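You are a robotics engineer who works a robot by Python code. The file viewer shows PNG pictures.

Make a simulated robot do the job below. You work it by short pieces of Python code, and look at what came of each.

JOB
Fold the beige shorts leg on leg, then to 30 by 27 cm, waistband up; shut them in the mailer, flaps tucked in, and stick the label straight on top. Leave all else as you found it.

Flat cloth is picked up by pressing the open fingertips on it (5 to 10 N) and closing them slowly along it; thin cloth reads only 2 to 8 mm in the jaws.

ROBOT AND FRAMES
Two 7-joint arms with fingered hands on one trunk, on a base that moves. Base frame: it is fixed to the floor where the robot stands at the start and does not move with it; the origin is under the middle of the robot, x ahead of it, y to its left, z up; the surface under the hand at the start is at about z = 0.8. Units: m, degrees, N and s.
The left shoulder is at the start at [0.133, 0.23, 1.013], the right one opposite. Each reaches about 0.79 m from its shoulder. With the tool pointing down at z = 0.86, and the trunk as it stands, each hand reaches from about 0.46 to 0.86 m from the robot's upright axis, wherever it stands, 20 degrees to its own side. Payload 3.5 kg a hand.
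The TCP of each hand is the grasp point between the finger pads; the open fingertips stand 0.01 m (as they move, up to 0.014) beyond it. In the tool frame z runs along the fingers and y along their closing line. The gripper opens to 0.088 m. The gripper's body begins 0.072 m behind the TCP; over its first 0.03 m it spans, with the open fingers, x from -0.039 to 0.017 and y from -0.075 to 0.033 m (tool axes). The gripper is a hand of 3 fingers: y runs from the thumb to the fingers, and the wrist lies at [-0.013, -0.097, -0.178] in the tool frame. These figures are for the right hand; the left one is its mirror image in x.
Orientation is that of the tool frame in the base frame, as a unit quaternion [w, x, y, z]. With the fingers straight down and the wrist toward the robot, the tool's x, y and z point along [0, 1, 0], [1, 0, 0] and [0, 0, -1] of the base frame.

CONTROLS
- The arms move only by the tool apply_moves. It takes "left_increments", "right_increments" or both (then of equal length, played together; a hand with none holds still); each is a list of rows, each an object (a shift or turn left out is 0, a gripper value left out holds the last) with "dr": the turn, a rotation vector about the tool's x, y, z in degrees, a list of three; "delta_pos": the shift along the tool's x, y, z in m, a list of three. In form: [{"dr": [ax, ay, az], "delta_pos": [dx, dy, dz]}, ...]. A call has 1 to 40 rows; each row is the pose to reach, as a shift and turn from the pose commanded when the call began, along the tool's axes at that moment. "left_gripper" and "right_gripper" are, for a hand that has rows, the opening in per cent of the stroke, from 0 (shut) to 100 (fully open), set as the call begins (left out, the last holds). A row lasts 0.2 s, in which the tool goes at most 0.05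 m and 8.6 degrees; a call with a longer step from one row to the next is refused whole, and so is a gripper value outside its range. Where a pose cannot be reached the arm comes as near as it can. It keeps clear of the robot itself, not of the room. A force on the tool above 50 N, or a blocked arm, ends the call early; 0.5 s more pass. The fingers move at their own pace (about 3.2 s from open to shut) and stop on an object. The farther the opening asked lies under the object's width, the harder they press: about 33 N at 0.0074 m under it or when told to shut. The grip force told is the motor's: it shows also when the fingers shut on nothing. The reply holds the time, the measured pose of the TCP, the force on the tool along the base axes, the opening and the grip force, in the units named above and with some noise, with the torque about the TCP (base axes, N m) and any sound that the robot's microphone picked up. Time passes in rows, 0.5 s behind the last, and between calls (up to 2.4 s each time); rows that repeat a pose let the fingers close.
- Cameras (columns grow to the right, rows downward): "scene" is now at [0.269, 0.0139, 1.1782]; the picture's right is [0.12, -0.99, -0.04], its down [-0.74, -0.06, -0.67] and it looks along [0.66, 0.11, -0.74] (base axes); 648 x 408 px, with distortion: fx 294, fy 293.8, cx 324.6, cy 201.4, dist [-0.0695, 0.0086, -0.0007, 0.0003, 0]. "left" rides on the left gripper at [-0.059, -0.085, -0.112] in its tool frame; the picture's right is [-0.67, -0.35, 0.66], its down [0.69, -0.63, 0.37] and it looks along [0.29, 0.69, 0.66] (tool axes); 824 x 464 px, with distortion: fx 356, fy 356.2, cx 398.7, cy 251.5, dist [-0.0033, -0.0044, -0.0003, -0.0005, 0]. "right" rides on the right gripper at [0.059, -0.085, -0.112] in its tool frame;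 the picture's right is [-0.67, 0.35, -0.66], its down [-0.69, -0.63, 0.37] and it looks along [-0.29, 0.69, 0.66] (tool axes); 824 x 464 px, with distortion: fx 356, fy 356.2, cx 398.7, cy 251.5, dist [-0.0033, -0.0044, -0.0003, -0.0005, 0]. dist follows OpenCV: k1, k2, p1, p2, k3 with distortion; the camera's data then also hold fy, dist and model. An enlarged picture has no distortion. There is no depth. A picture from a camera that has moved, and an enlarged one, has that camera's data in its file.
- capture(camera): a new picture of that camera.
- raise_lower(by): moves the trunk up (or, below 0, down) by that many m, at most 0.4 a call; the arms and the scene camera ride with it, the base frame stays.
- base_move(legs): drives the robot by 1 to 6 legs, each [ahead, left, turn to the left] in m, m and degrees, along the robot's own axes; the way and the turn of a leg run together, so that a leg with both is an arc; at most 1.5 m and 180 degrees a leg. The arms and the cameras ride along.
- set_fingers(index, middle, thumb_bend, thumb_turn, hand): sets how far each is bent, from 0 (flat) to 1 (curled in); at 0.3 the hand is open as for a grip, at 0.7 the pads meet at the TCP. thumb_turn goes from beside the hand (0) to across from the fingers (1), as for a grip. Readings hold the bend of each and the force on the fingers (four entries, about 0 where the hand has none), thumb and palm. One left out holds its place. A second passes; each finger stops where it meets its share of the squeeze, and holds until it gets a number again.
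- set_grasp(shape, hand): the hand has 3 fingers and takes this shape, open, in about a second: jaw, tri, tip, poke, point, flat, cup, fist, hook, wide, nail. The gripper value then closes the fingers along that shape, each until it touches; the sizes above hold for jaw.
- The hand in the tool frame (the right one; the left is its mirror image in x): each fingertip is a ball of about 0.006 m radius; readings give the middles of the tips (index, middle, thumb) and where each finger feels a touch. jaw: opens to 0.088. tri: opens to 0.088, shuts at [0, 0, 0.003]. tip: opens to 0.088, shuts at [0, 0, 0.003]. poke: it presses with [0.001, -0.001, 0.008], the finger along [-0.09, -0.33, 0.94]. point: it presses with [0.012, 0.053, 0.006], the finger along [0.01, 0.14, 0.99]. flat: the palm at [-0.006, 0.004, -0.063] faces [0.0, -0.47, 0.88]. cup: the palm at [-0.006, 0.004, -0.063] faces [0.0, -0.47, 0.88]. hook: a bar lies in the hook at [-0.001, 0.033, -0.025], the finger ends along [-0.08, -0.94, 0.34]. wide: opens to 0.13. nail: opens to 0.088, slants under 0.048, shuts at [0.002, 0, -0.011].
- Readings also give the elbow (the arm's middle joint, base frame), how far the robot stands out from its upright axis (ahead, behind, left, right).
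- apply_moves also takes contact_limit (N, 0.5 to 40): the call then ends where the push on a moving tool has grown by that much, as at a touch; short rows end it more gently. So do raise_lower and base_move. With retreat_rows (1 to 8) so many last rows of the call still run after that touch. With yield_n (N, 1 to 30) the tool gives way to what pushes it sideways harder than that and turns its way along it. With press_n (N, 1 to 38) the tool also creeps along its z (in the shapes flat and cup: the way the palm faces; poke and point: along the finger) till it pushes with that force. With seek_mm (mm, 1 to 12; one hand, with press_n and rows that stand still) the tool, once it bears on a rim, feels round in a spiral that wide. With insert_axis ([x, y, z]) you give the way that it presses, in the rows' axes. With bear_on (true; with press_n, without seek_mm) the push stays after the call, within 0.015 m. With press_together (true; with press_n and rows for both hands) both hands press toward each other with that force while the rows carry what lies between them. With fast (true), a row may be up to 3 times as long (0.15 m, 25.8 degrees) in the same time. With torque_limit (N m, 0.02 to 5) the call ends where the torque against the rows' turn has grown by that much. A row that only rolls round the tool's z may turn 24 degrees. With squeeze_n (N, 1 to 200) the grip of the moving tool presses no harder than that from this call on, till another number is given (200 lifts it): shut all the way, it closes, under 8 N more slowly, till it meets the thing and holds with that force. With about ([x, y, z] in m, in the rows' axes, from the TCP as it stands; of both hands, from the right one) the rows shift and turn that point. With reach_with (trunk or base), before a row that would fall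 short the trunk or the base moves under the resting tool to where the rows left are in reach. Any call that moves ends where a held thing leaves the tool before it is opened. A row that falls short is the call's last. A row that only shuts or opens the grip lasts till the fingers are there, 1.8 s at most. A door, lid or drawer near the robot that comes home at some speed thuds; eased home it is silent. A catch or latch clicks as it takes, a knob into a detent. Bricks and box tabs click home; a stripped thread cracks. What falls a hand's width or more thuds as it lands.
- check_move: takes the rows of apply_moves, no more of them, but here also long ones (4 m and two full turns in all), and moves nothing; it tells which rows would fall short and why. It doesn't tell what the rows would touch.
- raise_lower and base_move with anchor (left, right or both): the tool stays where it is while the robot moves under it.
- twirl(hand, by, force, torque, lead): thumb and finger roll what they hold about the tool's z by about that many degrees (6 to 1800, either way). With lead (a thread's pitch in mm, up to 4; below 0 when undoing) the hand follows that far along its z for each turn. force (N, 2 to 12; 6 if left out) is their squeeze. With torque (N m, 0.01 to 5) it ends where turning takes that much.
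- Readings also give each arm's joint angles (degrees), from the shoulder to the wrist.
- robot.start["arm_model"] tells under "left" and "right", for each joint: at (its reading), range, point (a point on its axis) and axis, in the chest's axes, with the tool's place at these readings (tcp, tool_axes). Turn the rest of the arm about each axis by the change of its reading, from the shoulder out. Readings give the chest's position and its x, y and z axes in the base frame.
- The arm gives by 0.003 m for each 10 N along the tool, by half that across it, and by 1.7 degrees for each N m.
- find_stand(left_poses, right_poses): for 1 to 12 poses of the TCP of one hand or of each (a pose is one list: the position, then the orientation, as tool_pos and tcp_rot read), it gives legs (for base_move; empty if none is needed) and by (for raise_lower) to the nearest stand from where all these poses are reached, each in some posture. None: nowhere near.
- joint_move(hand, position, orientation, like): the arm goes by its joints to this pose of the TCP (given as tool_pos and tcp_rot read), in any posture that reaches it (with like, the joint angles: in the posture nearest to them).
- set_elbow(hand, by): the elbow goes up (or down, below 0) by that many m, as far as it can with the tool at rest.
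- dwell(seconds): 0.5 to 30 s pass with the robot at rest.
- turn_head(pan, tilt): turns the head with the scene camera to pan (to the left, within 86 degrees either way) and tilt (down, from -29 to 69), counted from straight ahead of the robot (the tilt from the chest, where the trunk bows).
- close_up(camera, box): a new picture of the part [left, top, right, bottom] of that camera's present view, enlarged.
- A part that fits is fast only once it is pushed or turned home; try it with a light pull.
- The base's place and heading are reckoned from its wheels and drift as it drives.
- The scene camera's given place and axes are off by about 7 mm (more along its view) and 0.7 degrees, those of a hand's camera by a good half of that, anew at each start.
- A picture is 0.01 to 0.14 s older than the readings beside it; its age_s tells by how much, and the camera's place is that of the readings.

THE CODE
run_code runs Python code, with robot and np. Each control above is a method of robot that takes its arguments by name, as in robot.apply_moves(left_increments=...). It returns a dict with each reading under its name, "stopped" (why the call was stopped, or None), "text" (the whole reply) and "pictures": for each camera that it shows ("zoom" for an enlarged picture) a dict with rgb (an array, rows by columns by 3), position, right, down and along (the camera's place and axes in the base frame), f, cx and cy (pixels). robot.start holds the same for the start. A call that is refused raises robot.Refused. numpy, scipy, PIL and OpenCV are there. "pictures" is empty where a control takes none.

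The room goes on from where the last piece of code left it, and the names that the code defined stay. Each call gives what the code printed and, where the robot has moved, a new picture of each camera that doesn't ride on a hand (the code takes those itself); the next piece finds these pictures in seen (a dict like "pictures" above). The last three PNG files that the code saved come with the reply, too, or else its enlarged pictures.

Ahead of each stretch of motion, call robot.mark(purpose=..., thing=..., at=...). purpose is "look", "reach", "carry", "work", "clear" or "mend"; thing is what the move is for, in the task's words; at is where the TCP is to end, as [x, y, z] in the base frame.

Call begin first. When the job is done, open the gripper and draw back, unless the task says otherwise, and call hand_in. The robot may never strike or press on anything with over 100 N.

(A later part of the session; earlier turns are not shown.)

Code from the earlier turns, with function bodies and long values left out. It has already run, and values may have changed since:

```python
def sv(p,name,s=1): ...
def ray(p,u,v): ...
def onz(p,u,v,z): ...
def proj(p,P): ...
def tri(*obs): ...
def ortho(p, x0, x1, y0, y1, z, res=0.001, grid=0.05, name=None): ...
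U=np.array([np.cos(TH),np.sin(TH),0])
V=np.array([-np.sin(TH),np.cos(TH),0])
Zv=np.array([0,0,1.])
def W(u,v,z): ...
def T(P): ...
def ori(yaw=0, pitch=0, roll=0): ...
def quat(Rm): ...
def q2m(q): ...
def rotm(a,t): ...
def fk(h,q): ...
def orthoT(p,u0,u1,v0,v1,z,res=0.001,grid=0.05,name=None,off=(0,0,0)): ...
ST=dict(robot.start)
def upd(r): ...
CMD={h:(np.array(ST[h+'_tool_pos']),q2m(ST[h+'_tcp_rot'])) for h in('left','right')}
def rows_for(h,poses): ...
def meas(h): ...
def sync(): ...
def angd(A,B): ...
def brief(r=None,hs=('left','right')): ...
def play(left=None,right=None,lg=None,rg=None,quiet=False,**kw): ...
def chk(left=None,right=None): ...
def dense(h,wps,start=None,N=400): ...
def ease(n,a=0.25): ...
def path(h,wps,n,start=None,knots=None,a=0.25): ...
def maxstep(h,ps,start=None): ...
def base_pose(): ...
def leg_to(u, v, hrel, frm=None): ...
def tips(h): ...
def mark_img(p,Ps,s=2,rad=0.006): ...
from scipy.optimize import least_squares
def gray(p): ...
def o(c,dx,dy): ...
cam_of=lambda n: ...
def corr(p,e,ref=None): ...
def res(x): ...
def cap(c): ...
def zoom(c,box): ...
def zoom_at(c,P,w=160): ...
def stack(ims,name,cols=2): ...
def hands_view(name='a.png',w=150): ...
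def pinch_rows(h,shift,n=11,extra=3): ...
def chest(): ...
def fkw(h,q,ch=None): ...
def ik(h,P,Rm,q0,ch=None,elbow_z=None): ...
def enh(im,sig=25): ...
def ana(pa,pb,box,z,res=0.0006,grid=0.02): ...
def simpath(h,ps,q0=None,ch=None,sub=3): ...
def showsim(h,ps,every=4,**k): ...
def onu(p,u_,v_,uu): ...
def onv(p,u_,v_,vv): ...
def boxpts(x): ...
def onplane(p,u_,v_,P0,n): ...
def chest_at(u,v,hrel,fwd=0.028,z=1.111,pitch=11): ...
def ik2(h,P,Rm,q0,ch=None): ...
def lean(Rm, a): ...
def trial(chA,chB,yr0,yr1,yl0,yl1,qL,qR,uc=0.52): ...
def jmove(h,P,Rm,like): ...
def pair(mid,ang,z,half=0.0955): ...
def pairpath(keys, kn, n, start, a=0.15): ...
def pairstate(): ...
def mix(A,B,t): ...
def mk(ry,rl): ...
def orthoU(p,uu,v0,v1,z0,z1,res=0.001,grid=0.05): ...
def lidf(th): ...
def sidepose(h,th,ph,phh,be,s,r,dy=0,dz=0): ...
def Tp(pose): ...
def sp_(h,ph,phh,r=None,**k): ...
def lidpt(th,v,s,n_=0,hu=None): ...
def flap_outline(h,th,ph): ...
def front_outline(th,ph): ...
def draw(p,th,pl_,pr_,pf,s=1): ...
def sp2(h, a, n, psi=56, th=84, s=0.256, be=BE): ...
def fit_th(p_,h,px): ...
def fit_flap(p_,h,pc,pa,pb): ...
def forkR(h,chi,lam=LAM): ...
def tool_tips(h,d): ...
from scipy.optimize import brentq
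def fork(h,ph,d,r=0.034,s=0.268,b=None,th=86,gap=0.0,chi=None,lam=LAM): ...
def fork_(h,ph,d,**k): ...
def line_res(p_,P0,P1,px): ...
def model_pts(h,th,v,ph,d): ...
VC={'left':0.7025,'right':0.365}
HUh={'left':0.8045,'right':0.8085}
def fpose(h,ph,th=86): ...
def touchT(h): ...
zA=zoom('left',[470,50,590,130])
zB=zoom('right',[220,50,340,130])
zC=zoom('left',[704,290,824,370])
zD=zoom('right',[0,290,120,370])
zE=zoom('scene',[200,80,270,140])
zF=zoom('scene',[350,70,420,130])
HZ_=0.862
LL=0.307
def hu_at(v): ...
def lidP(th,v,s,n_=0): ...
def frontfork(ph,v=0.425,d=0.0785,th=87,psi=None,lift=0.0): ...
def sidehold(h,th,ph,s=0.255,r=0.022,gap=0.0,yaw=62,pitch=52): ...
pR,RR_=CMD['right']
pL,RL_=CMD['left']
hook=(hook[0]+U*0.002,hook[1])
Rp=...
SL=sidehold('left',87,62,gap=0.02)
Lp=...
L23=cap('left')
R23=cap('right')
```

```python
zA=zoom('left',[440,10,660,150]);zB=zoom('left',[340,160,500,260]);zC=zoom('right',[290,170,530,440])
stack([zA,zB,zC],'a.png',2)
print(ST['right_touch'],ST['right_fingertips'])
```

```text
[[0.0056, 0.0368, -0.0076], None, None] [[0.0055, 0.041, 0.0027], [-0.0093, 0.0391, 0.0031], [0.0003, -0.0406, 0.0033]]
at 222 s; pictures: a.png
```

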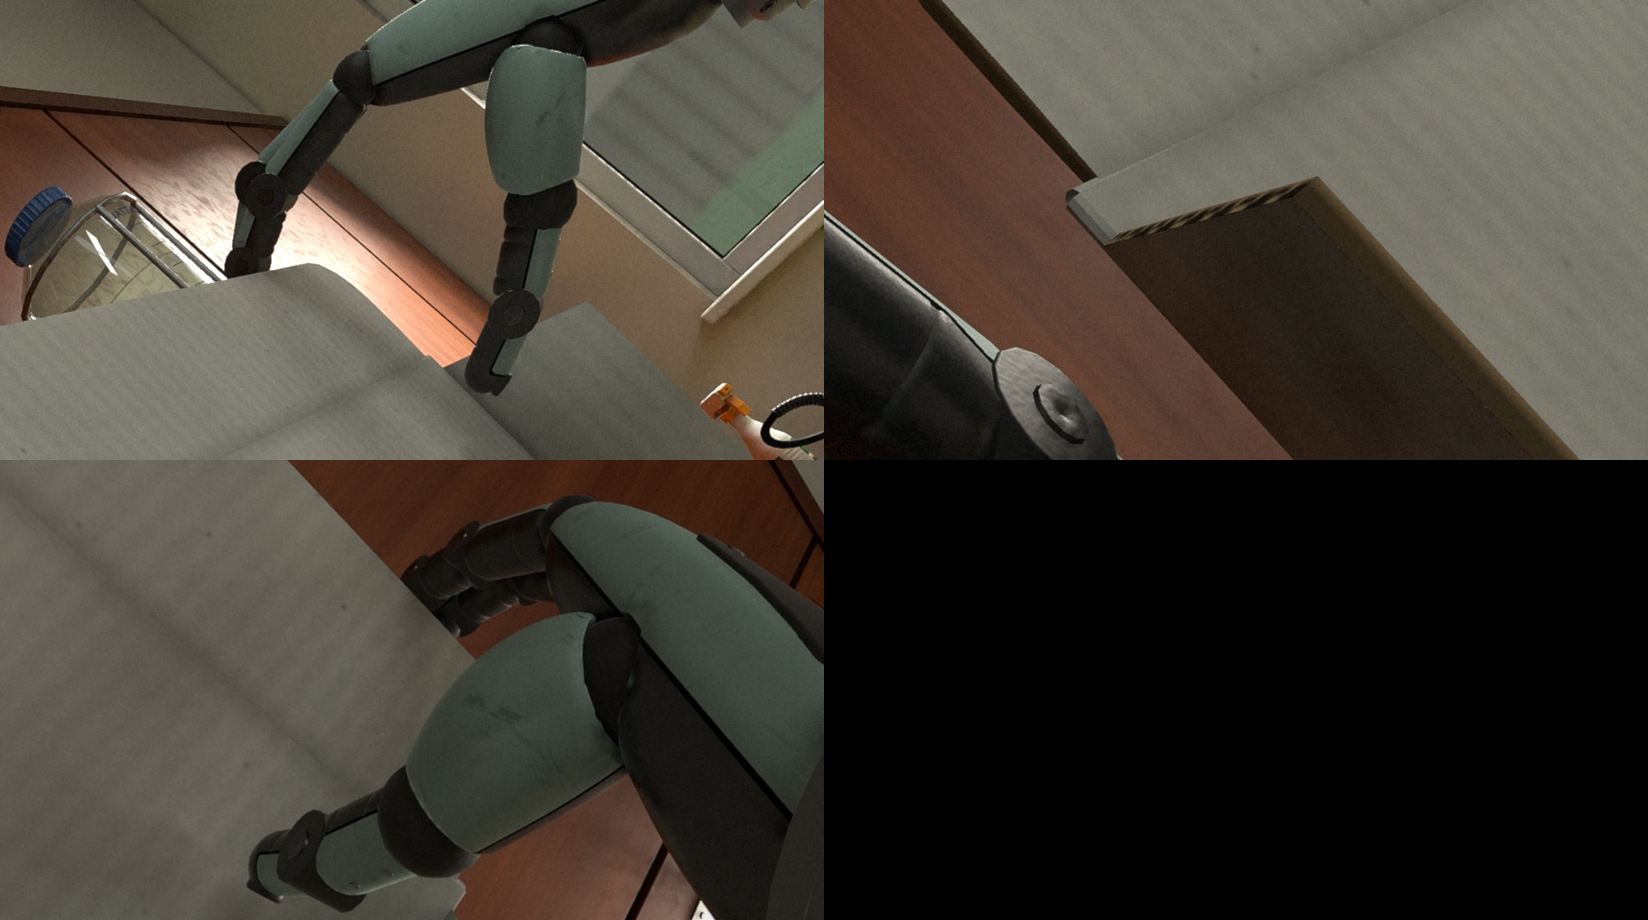

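```python
def fit_corner(p_,h,pc,pf):
    e2=V if h=='left' else -V
    th,v=least_squares(lambda x:proj(p_,lidP(x[0],x[1],LL))[0]-np.array(pc),[87,VC[h]]).x
    e1,n=lidf(th)
    s=least_squares(lambda x:proj(p_,lidP(th,v,0.282)+x[1]*(np.cos(x[0])*e2+np.sin(x[0])*n))[0]-np.array(pf),[1.1,0.049])
    return th,v,np.degrees(s.x[0]),s.x[1]
print(fit_corner(zB,'left',(247,198),(484,187)))
def frontfork(ph,v=0.425,d=0.080,th=87.7,psi=None,lift=0.0):
    e1,n=lidf(th);p=np.radians(ph);f=np.cos(p)*e1+np.sin(p)*n;mo=np.sin(p)*e1-np.cos(p)*n
    C=lidP(th,v,LL+0.001);c=np.array([0,0.0365,-0.009]);B=np.array([0,d/2,0.003]);tt=np.array([0,-d/2,0.003])
    E=C+0.05*f+0.0015*mo
    if psi is None and ph<=40:
        psi=brentq(lambda a:(E+ori(0,a)@(tt-c)-C)@n-0.008,40,130)
    if psi is None: psi=98.0
    R_=ori(0,psi);w=np.clip((ph-62)/22,0,1)
    P=(1-w)*(E-R_@c)+w*(C+0.037*f+0.0075*mo-R_@B)+lift*e1
    return (P,R_),psi
for a in (0,15,30,40): print(a,frontfork(a)[1],T(frontfork(a)[0][0]).round(3))
Rp=path('right',[frontfork(0,lift=-0.001)[0],frontfork(15,lift=-0.002)[0],frontfork(30,lift=-0.002)[0],frontfork(42,psi=99,lift=-0.002)[0]],8,knots=[0,0.24,0.52,0.8,1],a=0.25)
print(maxstep('right',Rp));t=chk(None,Rp)
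if 'every' in t:
    robot.mark(purpose='work',thing="mailer's front flap",at=[float(x) for x in Rp[-1][0]])
    r=play(None,Rp)
    zA=zoom('left',[300,0,700,260]);zC=zoom('right',[190,100,600,440]);stack([zA,zC],'a.png',2)
    print(touchT('right'),ST['right_touch'],[T(x).round(4) for x in tips('right')])
```

```text
(np.float64(87.27732591057705), np.float64(0.7087242053169587), np.float64(55.64655117041969), np.float64(0.05700708312458863))
0 76.33811204823223 [0.795 0.425 1.182]
15 85.96978537058322 [0.788 0.425 1.181]
30 95.0835882653202 [0.782 0.425 1.177]
40 100.65636594869397 [0.778 0.425 1.174]
(np.float64(0.0051), np.float64(5.95))
every row is in reach
left T [0.7846 0.7453 1.1143] F [-2.8  3.7  3.4] open 0.0 grip 3.2 ff [0.0, 0.0, 0.0, 0.1, 0.1, 0.0] q [48.3, 30.1, 29.4, 78.9, 117.7, -97.9, -20.9]
right T [0.7744 0.4257 1.1741] F [-1.6  2.  18.1] open 0.0606 grip 2.4 ff [7.1, 5.3, 0.1, 0.1, 6.1, 0.1] q [60.6, 24.6, -49.4, 87.5, -63.1, -66.1, 127.7]
t 224.6 base [0.0055, 0.5548, 6.9] chest [0.0121, 0.5533, 1.1623] [-0.239, 0.216]
[array([0.7658, 0.4319, 1.2144]), array([0.7654, 0.4165, 1.2148]), array([0.7884, 0.4297, 1.1451])] [[0.0062, 0.0411, -0.0026], [-0.0091, 0.0416, -0.003], [0.0039, -0.0307, 0.0097]] [array([0.7711, 0.4312, 1.219 ]), array([0.7728, 0.4164, 1.2151]), array([0.7815, 0.4258, 1.1482])]
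at 225 s; pictures: scene, a.png
```

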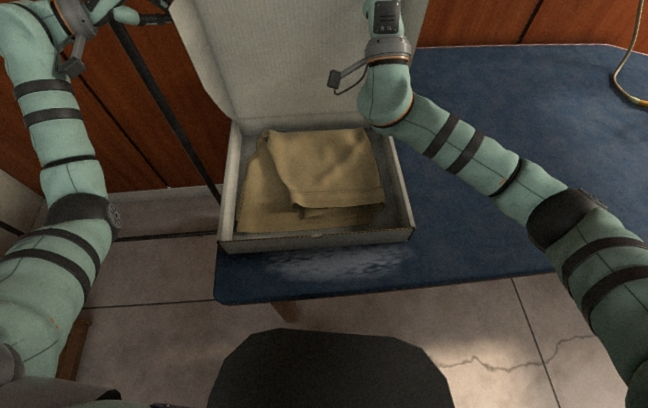

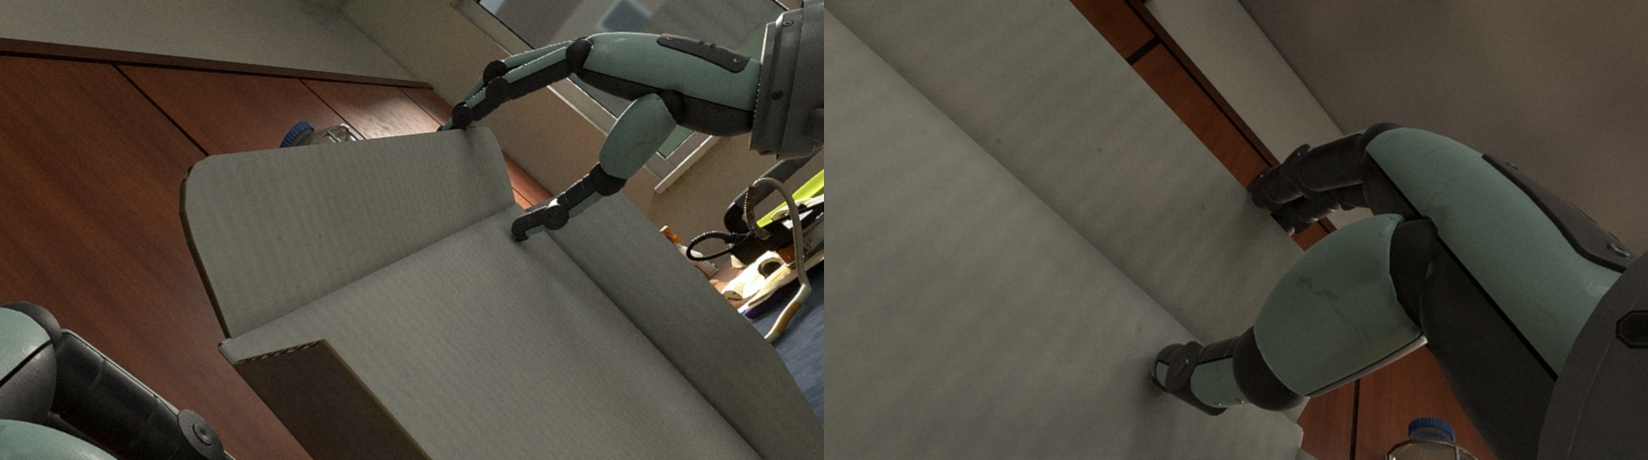

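```python
def frontpush(ph,v=0.4255,th=86.6,psi=96,extra=0.0):
    e1,n=lidf(th);p=np.radians(ph);f=np.cos(p)*e1+np.sin(p)*n;mo=np.sin(p)*e1-np.cos(p)*n
    C=lidP(th,v,LL+0.001);c=np.array([0,0.0355,-0.003]);B=np.array([0,0.040,0.003])
    E=C+0.0505*f+0.0015*mo;R_=ori(0,psi);w=np.clip((ph-62)/25,0,1)
    return (1-w)*(E-R_@c)+w*(C+0.043*f+0.0075*mo-R_@B)-extra*Zv,R_
for a in (24,40,60,80,100,125): print(a,T(frontpush(a)[0]).round(4))
print(T(CMD['right'][0]))
Rp=path('right',[frontpush(42,psi=98),frontpush(60,psi=97),frontpush(80),frontpush(102),frontpush(124)],11,knots=[0,0.17,0.35,0.55,0.77,1],a=0.25)
print(maxstep('right',Rp));t=chk(None,Rp)
if 'every' in t:
    robot.mark(purpose='work',thing="mailer's front flap",at=[float(x) for x in Rp[-1][0]])
    r=play(None,Rp)
    zA=zoom('left',[300,0,700,260]);zC=zoom('right',[190,100,600,440]);stack([zA,zC],'a.png',2)
    print(touchT('right'),ST['right_touch'],[T(x).round(4) for x in tips('right')])
```

```text
24 [0.7743 0.4255 1.18  ]
40 [0.7626 0.4255 1.1722]
60 [0.7517 0.4255 1.1584]
80 [0.7481 0.4255 1.1418]
100 [0.7471 0.4255 1.1267]
125 [0.7524 0.4255 1.1085]
[0.7744 0.4257 1.1741]
(np.float64(0.0112), np.float64(0.64))
every row is in reach
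left T [0.7853 0.7456 1.1143] F [-1.1  2.6  2.4] open 0.0 grip 2.7 ff [0.0, 0.0, 0.1, 0.0, 0.1, 0.1] q [48.2, 30.1, 29.4, 79.2, 117.8, -97.9, -20.8]
right T [0.7527 0.4258 1.1081] F [-1.8  1.9 12.2] open 0.0653 grip 0.1 ff [4.8, 1.9, 0.1, 0.0, 0.0, 0.1] q [52.8, 23.7, -51.6, 89.1, -68.3, -69.1, 131.2]
t 227.3 base [0.0055, 0.5548, 6.9] chest [0.0133, 0.5539, 1.1622] [-0.239, 0.216]
[array([0.7533, 0.4309, 1.1435]), array([0.7537, 0.4169, 1.1431]), None] [[0.0051, 0.0351, 0.0046], [-0.0089, 0.0347, 0.0049], None] [array([0.7515, 0.4311, 1.1464]), array([0.752 , 0.4166, 1.1459]), array([0.759 , 0.4261, 1.069 ])]
at 227 s; pictures: scene, a.png
```

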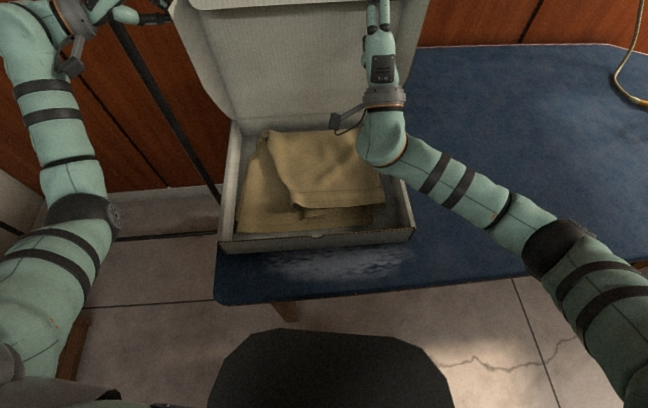

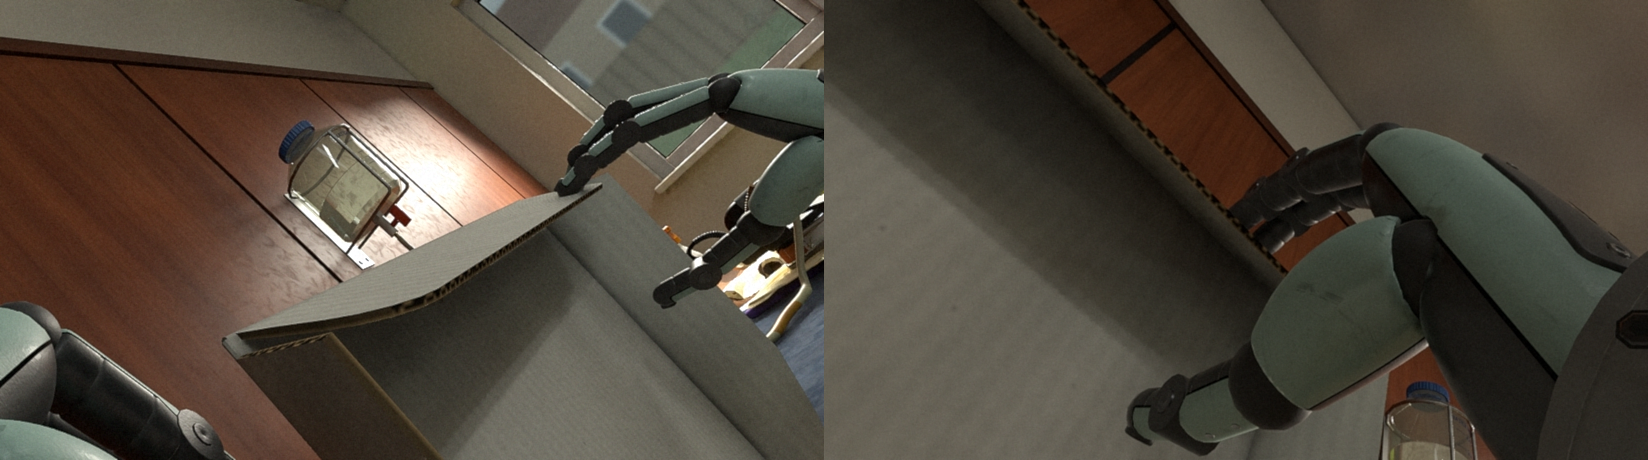

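```python
sync()
SR=sidehold('right',87,58,gap=0.016,r=0.026)
Rp=path('right',[frontpush(98),(frontpush(72)[0]-U*0.004,ori(0,94)),(W(0.705,0.405,1.165),ori(10,84)),(W(0.70,0.325,1.145),mix(ori(10,84),SR[1],0.6)),(SR[0]-U*0.02-V*0.018+Zv*0.005,mix(ori(10,84),SR[1],0.95)),SR],22,knots=[0,0.1,0.2,0.38,0.63,0.86,1],a=0.15)
print(maxstep('right',Rp));t=chk(None,Rp)
showsim('right',Rp+[sidehold('right',a,95,r=0.026) for a in np.arange(87,14,-5)],3);
```

```text
(np.float64(0.021), np.float64(7.43))
every row is in reach
r 2 [ 54.  24. -51.  91. -65. -68. 127.] elbow [0.397 0.194 0.981] wrist [0.581 0.413 1.011] err 0.000
r 5 [ 54.  28. -48. 100. -54. -63. 116.] elbow [0.398 0.177 0.992] wrist [0.564 0.403 1.052] err 0.000
r 8 [ 52.  41. -45. 116. -35. -55. 106.] elbow [0.374 0.115 1.015] wrist [0.523 0.349 1.091] err 0.000
r 11 [ 51.  61. -40. 113. -39. -19. 116.] elbow [0.326 0.041 1.075] wrist [0.538 0.229 1.121] err 0.000
r 14 [ 50.  58. -28.  97. -48.  23. 108.] elbow [0.331 0.048 1.066] wrist [0.586 0.158 1.138] err 0.000
r 17 [ 65.  49. -34.  66. -51.  56.  92.] elbow [0.395 0.092 1.093] wrist [0.675 0.127 1.146] err 0.000
r 20 [ 70.  44. -37.  56. -53.  62.  88.] elbow [0.419 0.117 1.104] wrist [0.702 0.139 1.146] err 0.000
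r 23 [ 64.  48. -37.  74. -52.  50.  98.] elbow [0.394 0.093 1.086] wrist [0.666 0.17  1.141] err 0.000
r 26 [ 52.  55. -34.  93. -51.  41. 103.] elbow [0.344 0.057 1.064] wrist [0.603 0.17  1.117] err 0.000
r 29 [ 40.  59. -31. 105. -50.  36. 101.] elbow [0.296 0.039 1.041] wrist [0.55  0.17  1.077] err 0.000
r 32 [ 29.  58. -28. 110. -50.  35.  94.] elbow [0.253 0.038 1.011] wrist [0.508 0.17  1.024] err 0.000
r 35 [ 20.  53. -28. 109. -50.  38.  83.] elbow [0.22  0.051 0.977] wrist [0.481 0.17  0.963] err 0.000
r 36 [ 18.  51. -28. 107. -51.  40.  79.] elbow [0.212 0.058 0.966] wrist [0.476 0.17  0.941] err 0.000
at 227 s; pictures: scene
```

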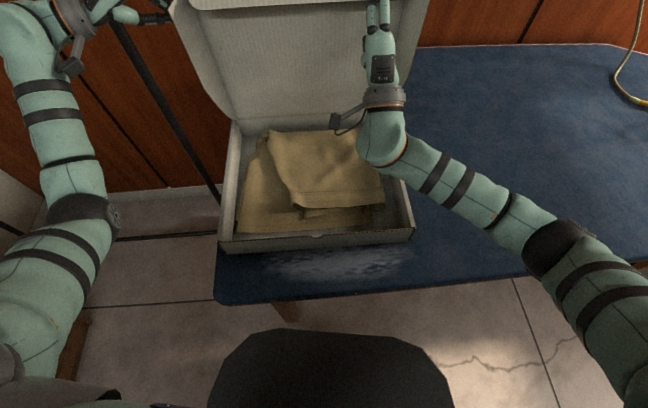

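```python
def press_pose(h,Pc,nrm,R_,gap=0.0):
    # closed tips touch the surface at mid-plane point Pc, outer normal nrm
    sg=1 if h=='left' else -1
    tt=np.array([[-sg*0.005,0.006,0.003],[sg*0.009,0.006,0.003],[0,-0.007,0.003]])@R_.T
    k=np.argmin(tt@nrm)
    return Pc+(0.0075+gap)*nrm-tt[k],R_
def sidehold(h,th,ph,R_,s=0.255,r=0.026,gap=0.0):
    e1,n=lidf(th);e2=V if h=='left' else -V
    p=np.radians(ph);f=np.cos(p)*e2+np.sin(p)*n;m=-np.sin(p)*e2+np.cos(p)*n
    return press_pose(h,lidP(th,VC[h],s)+r*f,-m,R_,gap)
print(T(ori(0,0,30)[:,2]))
RS=ori(15,25,35) if T(ori(0,0,30)[:,2])[1]>0 else ori(15,25,-35)
print(T(RS[:,0]),T(RS[:,1]),T(RS[:,2]))
LS=ori(-62,52)
SR=sidehold('right',87,58,RS,gap=0.014)
Rp=path('right',[frontpush(98),(frontpush(72)[0]-U*0.004,ori(0,92)),(W(0.705,0.405,1.165),ori(0,72,4)),(W(0.70,0.325,1.145),mix(ori(0,72,4),RS,0.6)),(SR[0]-U*0.02-V*0.02+Zv*0.005,mix(ori(0,72,4),RS,0.95)),SR],21,knots=[0,0.1,0.2,0.4,0.64,0.86,1],a=0.15)
print(maxstep('right',Rp));t=chk(None,Rp)
showsim('right',Rp+[sidehold('right',a,95,RS) for a in np.arange(87,14,-5)],3);
```

```text
[-0.     0.5   -0.866]
[-0.212   0.7912  0.5736] [0.9382 0.0004 0.3462] [ 0.2737  0.6115 -0.7424]
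(np.float64(0.0239), np.float64(8.27))
every row is in reach
r 2 [ 54.  24. -50.  92. -65. -68. 127.] elbow [0.397 0.194 0.982] wrist [0.581 0.413 1.013] err 0.000
r 5 [ 54.  26. -46. 104. -44. -65. 106.] elbow [0.398 0.184 0.987] wrist [0.552 0.412 1.07 ] err 0.000
r 8 [ 52.  28. -37. 120. -10. -75.  87.] elbow [0.39  0.168 0.988] wrist [0.504 0.387 1.135] err 0.000
r 11 [ 50.  45. -24. 122.  32. -69.  82.] elbow [0.361 0.092 1.027] wrist [0.508 0.283 1.183] err 0.000
r 14 [ 56.  53. -24. 108.  62. -58.  70.] elbow [0.36  0.066 1.072] wrist [0.56  0.224 1.206] err 0.000
r 17 [ 65.  49. -29.  86.  85. -55.  51.] elbow [0.396 0.091 1.097] wrist [0.636 0.199 1.212] err 0.000
r 20 [ 68.  46. -31.  81.  86. -56.  50.] elbow [0.411 0.107 1.1  ] wrist [0.653 0.212 1.212] err 0.000
r 23 [ 59.  52. -30. 103.  76. -57.  67.] elbow [0.373 0.075 1.078] wrist [0.583 0.235 1.193] err 0.000
r 26 [ 49.  56. -27. 118.  70. -57.  76.] elbow [0.33  0.051 1.057] wrist [0.523 0.235 1.163] err 0.000
r 29 [ 36.  58. -25. 128.  61. -55.  79.] elbow [0.283 0.039 1.028] wrist [0.473 0.235 1.119] err 0.000
r 32 [ 23.  56. -25. 132.  51. -50.  76.] elbow [0.235 0.042 0.995] wrist [0.436 0.235 1.063] err 0.000
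r 35 [ 14.  52. -28. 130.  41. -41.  69.] elbow [0.193 0.055 0.966] wrist [0.415 0.235 1.   ] err 0.000
at 227 s; pictures: scene
```

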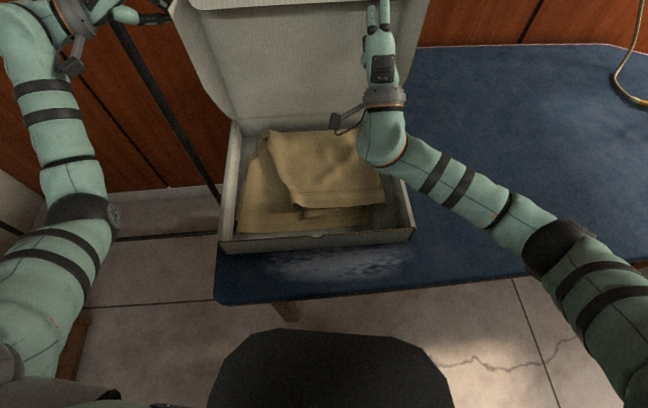

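```python
Rp=path('right',[(frontpush(92)[0]+Zv*0.002,ori(0,96)),(frontpush(62)[0]+Zv*0.014-U*0.002,ori(0,91)),(W(0.705,0.405,1.175),ori(0,72,4)),(W(0.70,0.325,1.145),mix(ori(0,72,4),RS,0.6)),(SR[0]-U*0.02-V*0.02+Zv*0.005,mix(ori(0,72,4),RS,0.95)),SR],23,knots=[0,0.1,0.22,0.42,0.66,0.87,1],a=0.15)
print(maxstep('right',Rp));t=chk(None,Rp)
if 'every' in t:
    robot.mark(purpose='reach',thing="mailer's side flaps",at=[float(x) for x in Rp[-1][0]])
    r=play(None,Rp,rg=0)
    L24=cap('left');R24=cap('right');S24=cap('scene');stack([L24,R24],'a.png',1)
    zs=zoom('scene',[130,0,470,270]);orthoT(zs,0.46,0.86,0.30,0.76,0.86,res=0.0006,grid=0.02,name='o.png')
    for h in('left','right'): print(h,[T(x).round(4) for x in tips(h)])
```

```text
(np.float64(0.0224), np.float64(7.55))
every row is in reach
left T [0.7861 0.7448 1.1139] F [-0.8  2.9  2.7] open 0.0 grip 2.4 ff [0.0, 0.0, 0.0, 0.0, 0.0, 0.0] q [48.1, 30.2, 29.4, 79.5, 117.9, -97.9, -20.5]
right T [0.7914 0.3291 1.1174] F [ 1.1  1.8 -0.7] open 0.0281 grip 0.0 ff [0.1, 0.0, 0.1, 0.0, 0.0, 0.0] q [67.2, 45.7, -29.3, 83.0, 85.1, -57.4, 51.5]
t 232.4 base [0.0055, 0.5548, 6.9] chest [0.0156, 0.5534, 1.162] [-0.239, 0.216]
left [array([0.7823, 0.7394, 1.1129]), array([0.7961, 0.746 , 1.1131]), array([0.7857, 0.7463, 1.1091])]
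right [array([0.8191, 0.3356, 1.1272]), array([0.8207, 0.3242, 1.1199]), array([0.7825, 0.3312, 1.1111])]
at 233 s; pictures: scene, a.png, o.png
```

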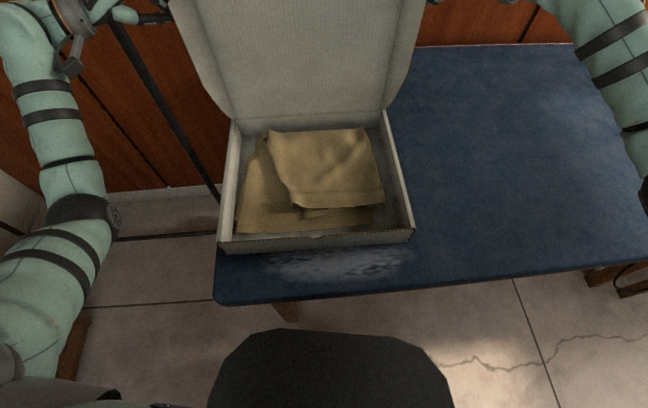

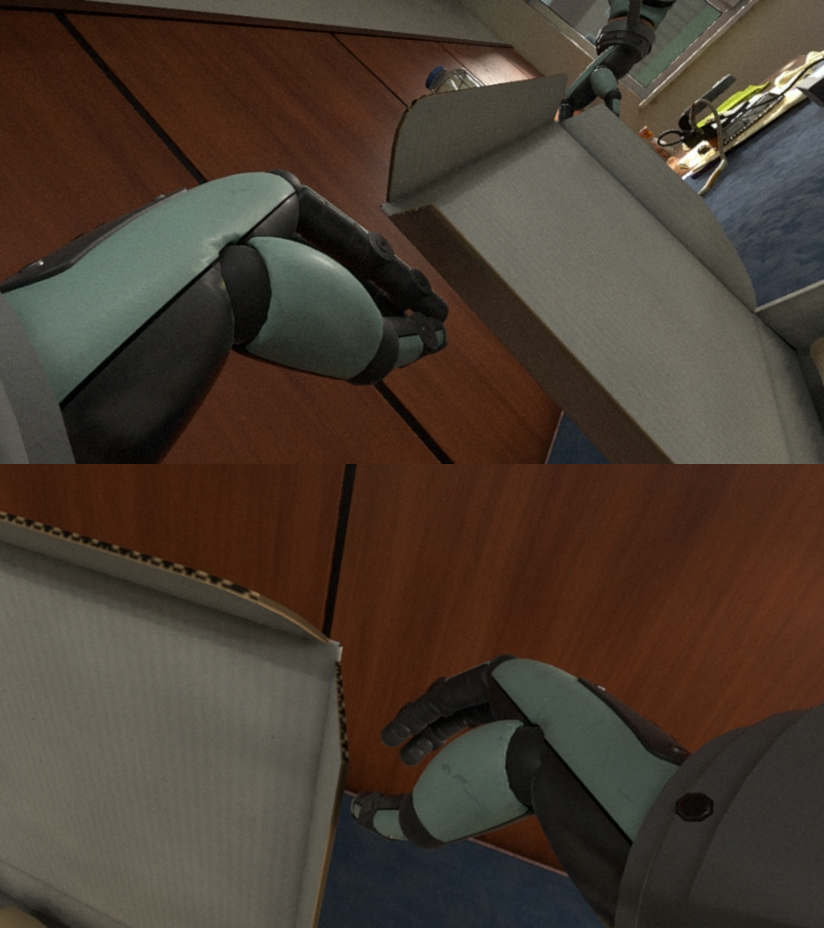

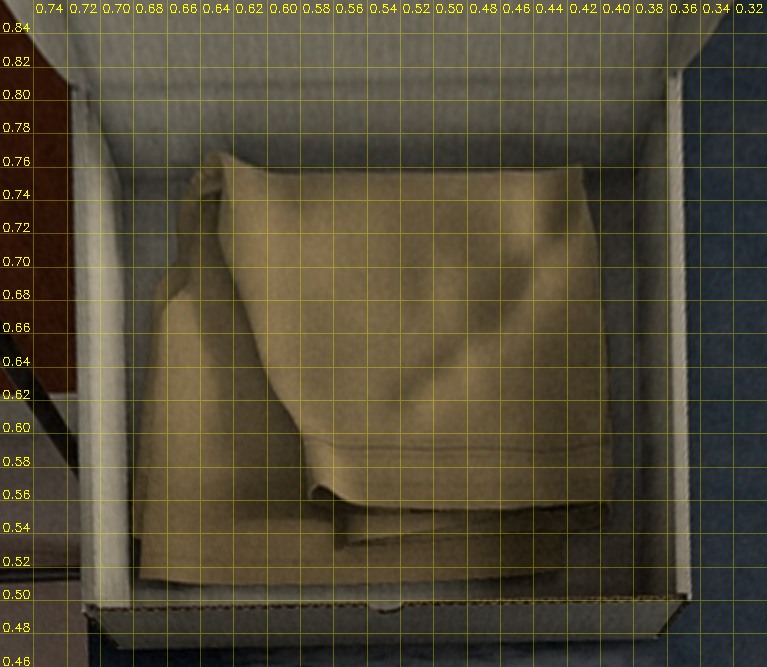

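```python
print(r['text'].split('\n')[-3:],r['stopped'])
zA=zoom('left',[520,60,640,150]);zB=zoom('right',[230,110,390,320]);zC=zoom('left',[350,80,510,250])
stack([zA,zB,zC],'a.png',2)
```

```text
['chest position: [0.0156, 0.5534, 1.162]', 'chest axes: [[0.9842, 0.1223, -0.1279], [-0.1233, 0.9924, -0.0003], [0.1269, 0.0161, 0.9918]]', 'head pan, tilt: [4.9, 52.0]'] None
at 233 s; pictures: a.png
```

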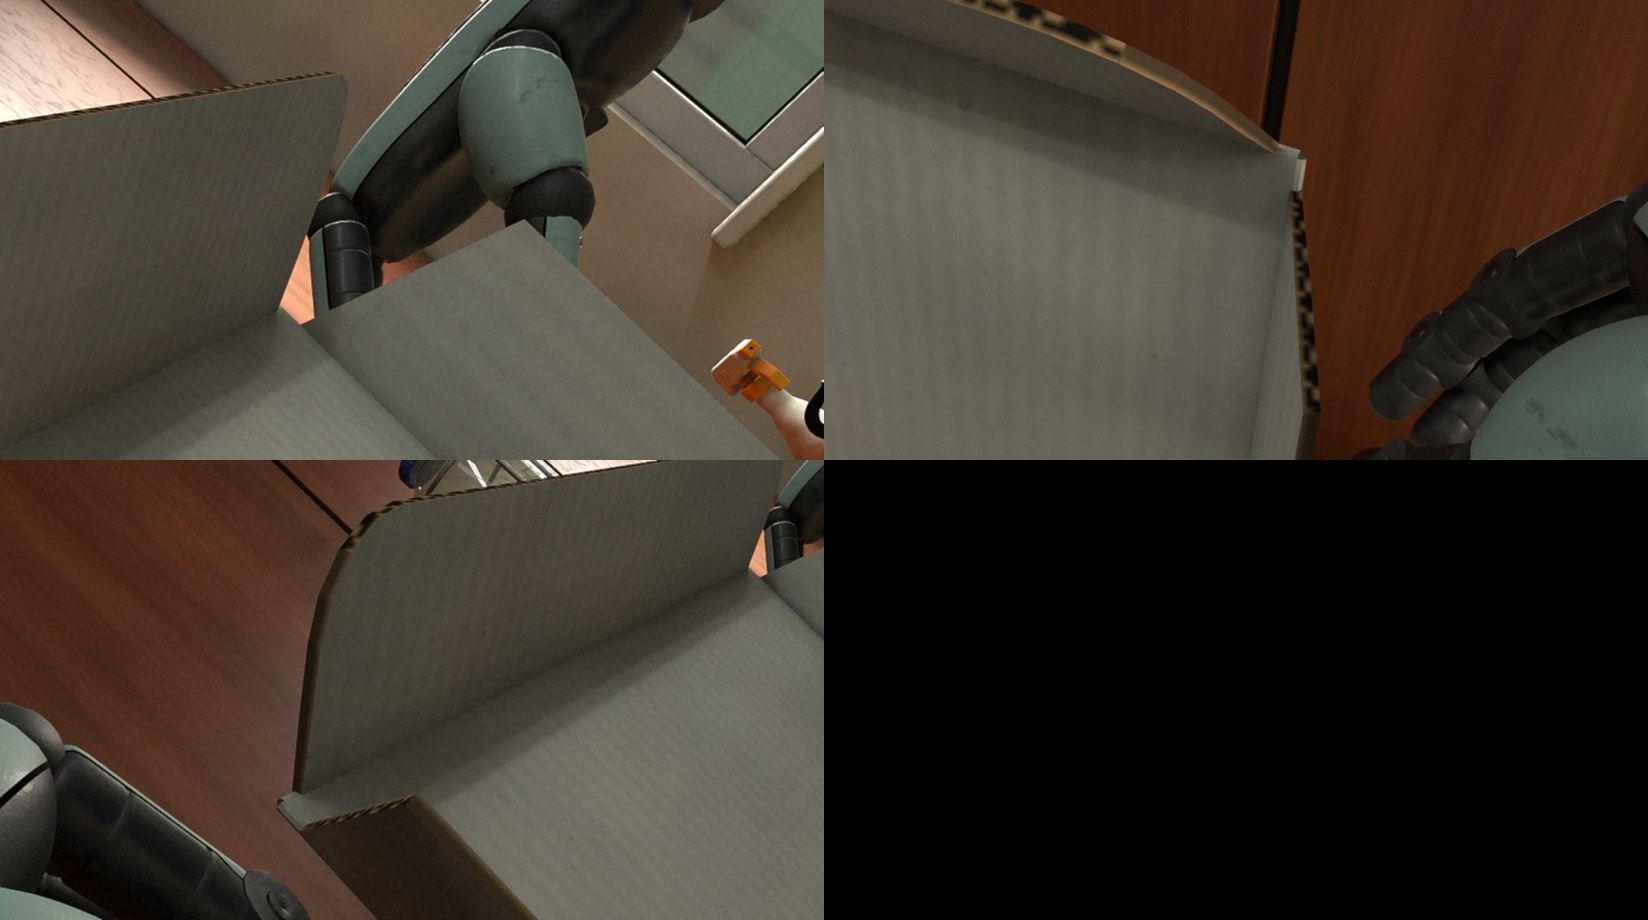

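```python
X,e=tri((zA,283,308),(zB,1298-824,155));print('R corner',T(X).round(4),e)
Y,e=tri((zA,525,220),(zB,1304-824,410));print('R flap corner',T(Y).round(4),e)
d=T(Y)-T(X);print('phi R',np.degrees(np.arctan2(-d[0],-d[1])),d)
vL=T(X)[1]+0.3385
print('L corner',T(onv(zC,281,803-460,vL)).round(4))
for vv in (0.722,0.727,0.732): 
    Z=T(onv(zC,421,803-460,vv));c=T(onv(zC,281,803-460,vL));print(vv,Z.round(4),np.hypot(Z[0]-c[0],Z[1]-c[1]),np.degrees(np.arctan2(c[0]-Z[0],Z[1]-c[1])))
print('front edge',T(onv(zA,335,74,0.385)).round(4))
```

```text
R corner [0.8014 0.3635 1.1691] [0.0006, 0.0006]
R flap corner [0.7607 0.3384 1.1444] [0.0008, 0.0008]
phi R 58.247169452657886 [-0.0407 -0.0252 -0.0248]
L corner [0.7978 0.702  1.171 ]
0.722 [0.7593 0.722  1.1447] 0.04336629820694902 62.596060173162684
0.727 [0.7557 0.727  1.1436] 0.04895949684524464 59.34914160448445
0.732 [0.7521 0.732  1.1426] 0.05467750791726526 56.77442913327557
front edge [0.7557 0.385  1.1933]
at 233 s; pictures: none, as the robot has not moved
```

```python
BOX=dict(u=0.8075,v=0.533,yaw=1.1)
def bax():
    a=np.radians(BOX['yaw']);return np.cos(a)*U+np.sin(a)*V,-np.sin(a)*U+np.cos(a)*V
def lidf(th):
    t=np.radians(th);Ub,Vb=bax();return -np.cos(t)*Ub+np.sin(t)*Zv,-np.sin(t)*Ub-np.cos(t)*Zv
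def lidQ(th,w,s,n_=0):
    e1,n=lidf(th);return W(BOX['u'],BOX['v'],HZ_)+w*bax()[1]+s*e1+n_*n
HWd=0.1693
def sidehold(h,th,ph,R_,s=0.255,r=0.026,gap=0.0):
    e1,n=lidf(th);sg=1 if h=='left' else -1;e2=sg*bax()[1]
    p=np.radians(ph);f=np.cos(p)*e2+np.sin(p)*n;m=-np.sin(p)*e2+np.cos(p)*n
    return press_pose(h,lidQ(th,sg*HWd,s)+r*f,-m,R_,gap)
sync();PP={}
for h,R_ in(('left',LS),('right',RS)):
    a=path(h,[sidehold(h,88.5,59,R_,gap=0.001)],6,a=0.3)
    b=[sidehold(h,th,ph,R_) for th,ph in((88.4,66),(88,76),(87.2,87),(86,94))]
    x=np.clip(ease(26,0.25),0,1)
    c=[sidehold(h,85.3+(17-85.3)*t,96,R_,s=0.255-0.002*min(1,4*t)*(1-t)) for t in x]
    PP[h]=a+b+c;print(maxstep(h,PP[h]),T(a[-1][0]).round(3),T(c[-1][0]).round(3))
t=chk(PP['left'],PP['right'])
showsim('left',PP['left'],9);showsim('right',PP['right'],9);
```

```text
(np.float64(0.0149), np.float64(0.07)) [0.781 0.73  1.114] [0.554 0.71  0.908]
(np.float64(0.0175), np.float64(0.11)) [0.792 0.341 1.121] [0.554 0.348 0.908]
every row is in reach
l 8 [ 46.  27.  28.  87. 115. -95. -18.] elbow [0.461 0.846 0.974] wrist [0.685 0.9   1.146] err 0.000
l 17 [ 31.  23.  29. 108. 116. -94. -11.] elbow [0.397 0.854 0.92 ] wrist [0.603 0.895 1.117] err 0.000
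l 26 [ 10.  11.  32. 123. 121. -97. -20.] elbow [0.277 0.827 0.866] wrist [0.506 0.893 1.027] err 0.000
l 35 [  -0.    2.   32.  118.  124. -101.  -35.] elbow [0.217 0.79  0.857] wrist [0.472 0.892 0.941] err 0.000
r 8 [ 65.  46. -30.  90.  81. -57.  58.] elbow [0.403 0.1   1.086] wrist [0.631 0.23  1.204] err 0.000
r 17 [ 52.  54. -27. 112.  73. -58.  72.] elbow [0.349 0.06  1.06 ] wrist [0.548 0.232 1.175] err 0.000
r 26 [ 27.  56. -23. 131.  56. -53.  75.] elbow [0.252 0.04  1.002] wrist [0.451 0.23  1.085] err 0.000
r 35 [ 13.  52. -26. 129.  43. -41.  66.] elbow [0.191 0.056 0.963] wrist [0.417 0.23  1.   ] err 0.000
at 233 s; pictures: scene
```

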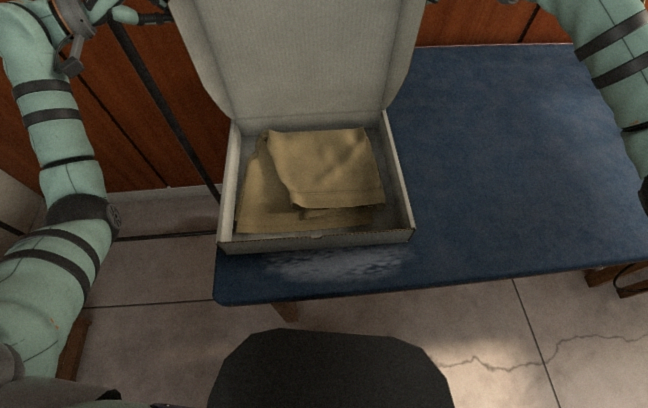

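```python
robot.mark(purpose='work',thing="mailer's lid and side flaps",at=[float(x) for x in PP['right'][-1][0]])
r=play(PP['left'],PP['right'],rg=0)
L25=cap('left');R25=cap('right');S25=cap('scene');stack([L25,R25],'a.png',1)
zs=zoom('scene',[170,90,470,280]);sv(zs,'b.png',1.6)
for h in('left','right'): print(h,[T(x).round(4) for x in tips(h)],touchT(h))
```

```text
STOPPED stopped in row 26 (left hand): the force on the tool passed its limit at 50 N (the readings are from after the stop); the commanded pose is now the measured one
left T [0.6104 0.7216 1.0376] F [ 5.5  8.8 12.9] open 0.0 grip 0.1 ff [37.0, 0.0, 0.1, 0.0, 0.0, 0.0] q [14.9, 16.2, 33.2, 122.1, 120.6, -93.4, -14.2]
right T [0.612  0.3428 1.0352] F [ 1.1 -0.8  1.6] open 0.0 grip 5.2 ff [0.0, 0.0, 0.0, 0.1, 0.0, 0.0] q [34.2, 58.6, -21.8, 128.7, 62.2, -54.2, 77.9]
t 238.9 base [0.0053, 0.5547, 6.9] chest [0.0139, 0.5533, 1.1619] [-0.24, 0.215]
left [array([0.6117, 0.7102, 1.0436]), array([0.6168, 0.7285, 1.0351]), array([0.6093, 0.7204, 1.0435])] [array([0.6117, 0.703 , 1.0421]), None, None]
right [array([0.615 , 0.3504, 1.0374]), array([0.6175, 0.3362, 1.0282]), array([0.6167, 0.3424, 1.0348])] [array([0.645 , 0.3489, 1.0474]), array([0.6476, 0.3381, 1.0389]), None]
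at 239 s; hardest force stop 50 N; pictures: scene, a.png, b.png
```

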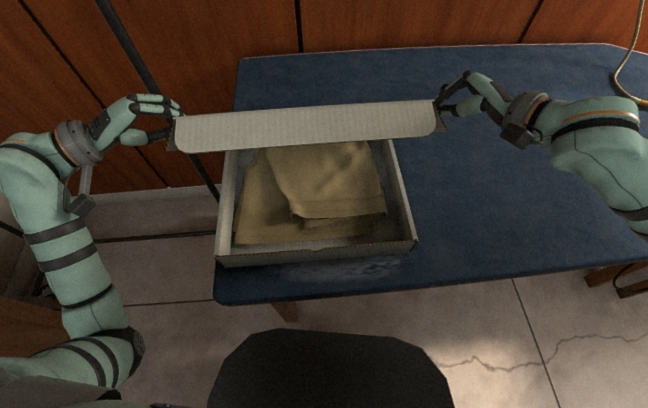

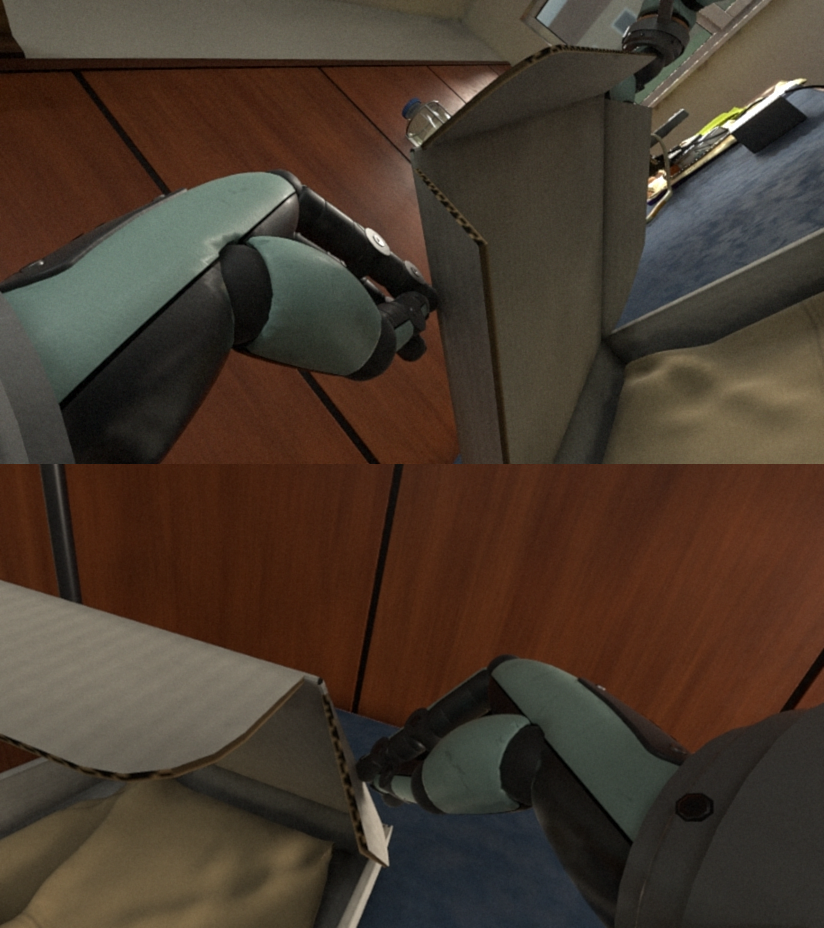

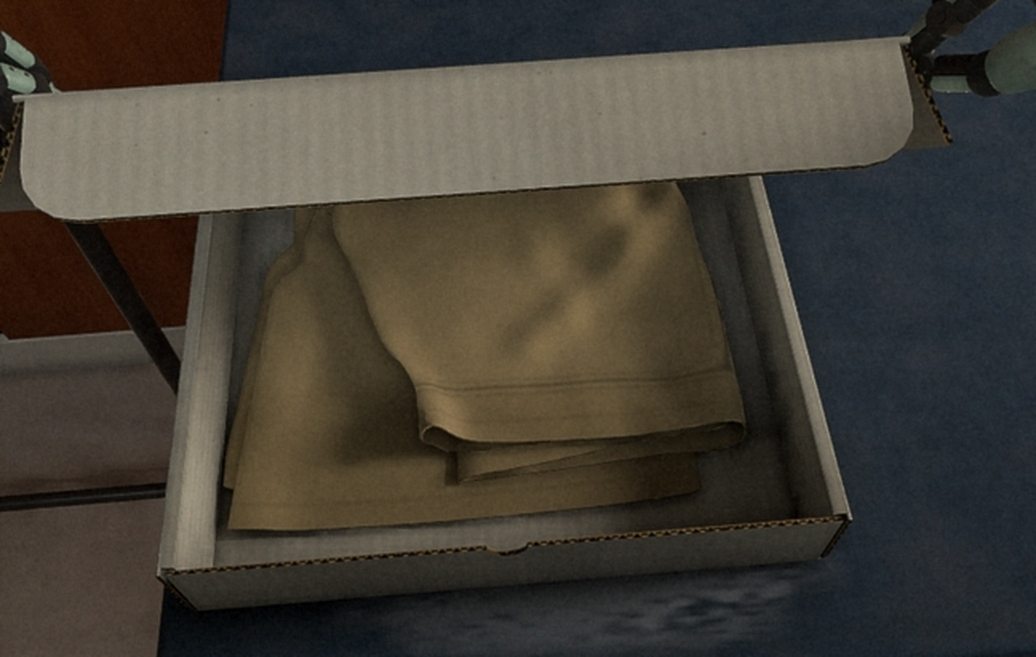

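```python
print(r['text'])
zA=zoom('left',[350,220,520,380]);zB=zoom('scene',[130,85,210,155]);zC=zoom('scene',[415,70,495,140]);zD=zoom('right',[290,230,470,420])
stack([zA,zD,zB,zC],'a.png',2)
```

```text
t: 238.9
left_tool_pos: [0.4028, 0.855, 1.0376]
left_tcp_rot: [0.423, 0.824, 0.339, 0.166]
left_ft_force: [3.0, 9.9, 12.9]
left_moment: [-0.08, 0.12, 0.0]
left_opening: 0.0
left_grasp_force: 0.1
left_shape: jaw
left_bend: [0.62, 0.74, 0.73, 1.0]
left_finger forces: [37.0, 0.0, 0.1, 0.0, 0.0, 0.0]
left_fingertips: [[-0.0045, 0.011, 0.0051], [0.009, -0.0036, -0.0009], [-0.0016, 0.0051, -0.003]]
left_touch: [[-0.008, 0.0135, 0.0111], -, -]
left_joint angles: [14.9, 16.2, 33.2, 122.1, 120.6, -93.4, -14.2]
left_elbow: [0.08, 0.898, 0.878]
right_tool_pos: [0.5024, 0.4895, 1.0352]
right_tcp_rot: [-0.151, 0.525, 0.767, 0.337]
right_ft_force: [1.3, -0.5, 1.6]
right_moment: [0.11, 0.23, -0.24]
right_opening: 0.0
right_grasp_force: 5.2
right_shape: jaw
right_bend: [0.67, 0.71, 0.7, 1.0]
right_finger forces: [0.0, 0.0, 0.0, 0.1, 0.0, 0.0]
right_fingertips: [[0.0066, 0.0035, 0.004], [-0.0104, 0.0028, 0.0026], [-0.0015, 0.0043, 0.0014]]
right_joint angles: [34.2, 58.6, -21.8, 128.7, 62.2, -54.2, 77.9]
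right_elbow: [0.257, 0.105, 1.029]
left joints allow a turn about the tool's z of: [230.0, -70.0]
right joints allow a turn about the tool's z of: [60.0, -20.0]
trunk travel left (down, up): [-0.24, 0.215]
robot x, y, heading: [0.0053, 0.5547, 6.9]
stands out: [0.52, 0.26, 0.47, 0.55]
chest position: [0.0139, 0.5533, 1.1619]
chest axes: [[0.9844, 0.1222, -0.1268], [-0.1233, 0.9924, -0.0006], [0.1257, 0.0162, 0.9919]]
head pan, tilt: [4.9, 52.0]
stops so far: 1, the hardest at 50 N
stopped in row 26 (left hand): the force on the tool passed its limit at 50 N (the readings are from after the stop); the commanded pose is now the measured one
at 241 s; pictures: a.png
```

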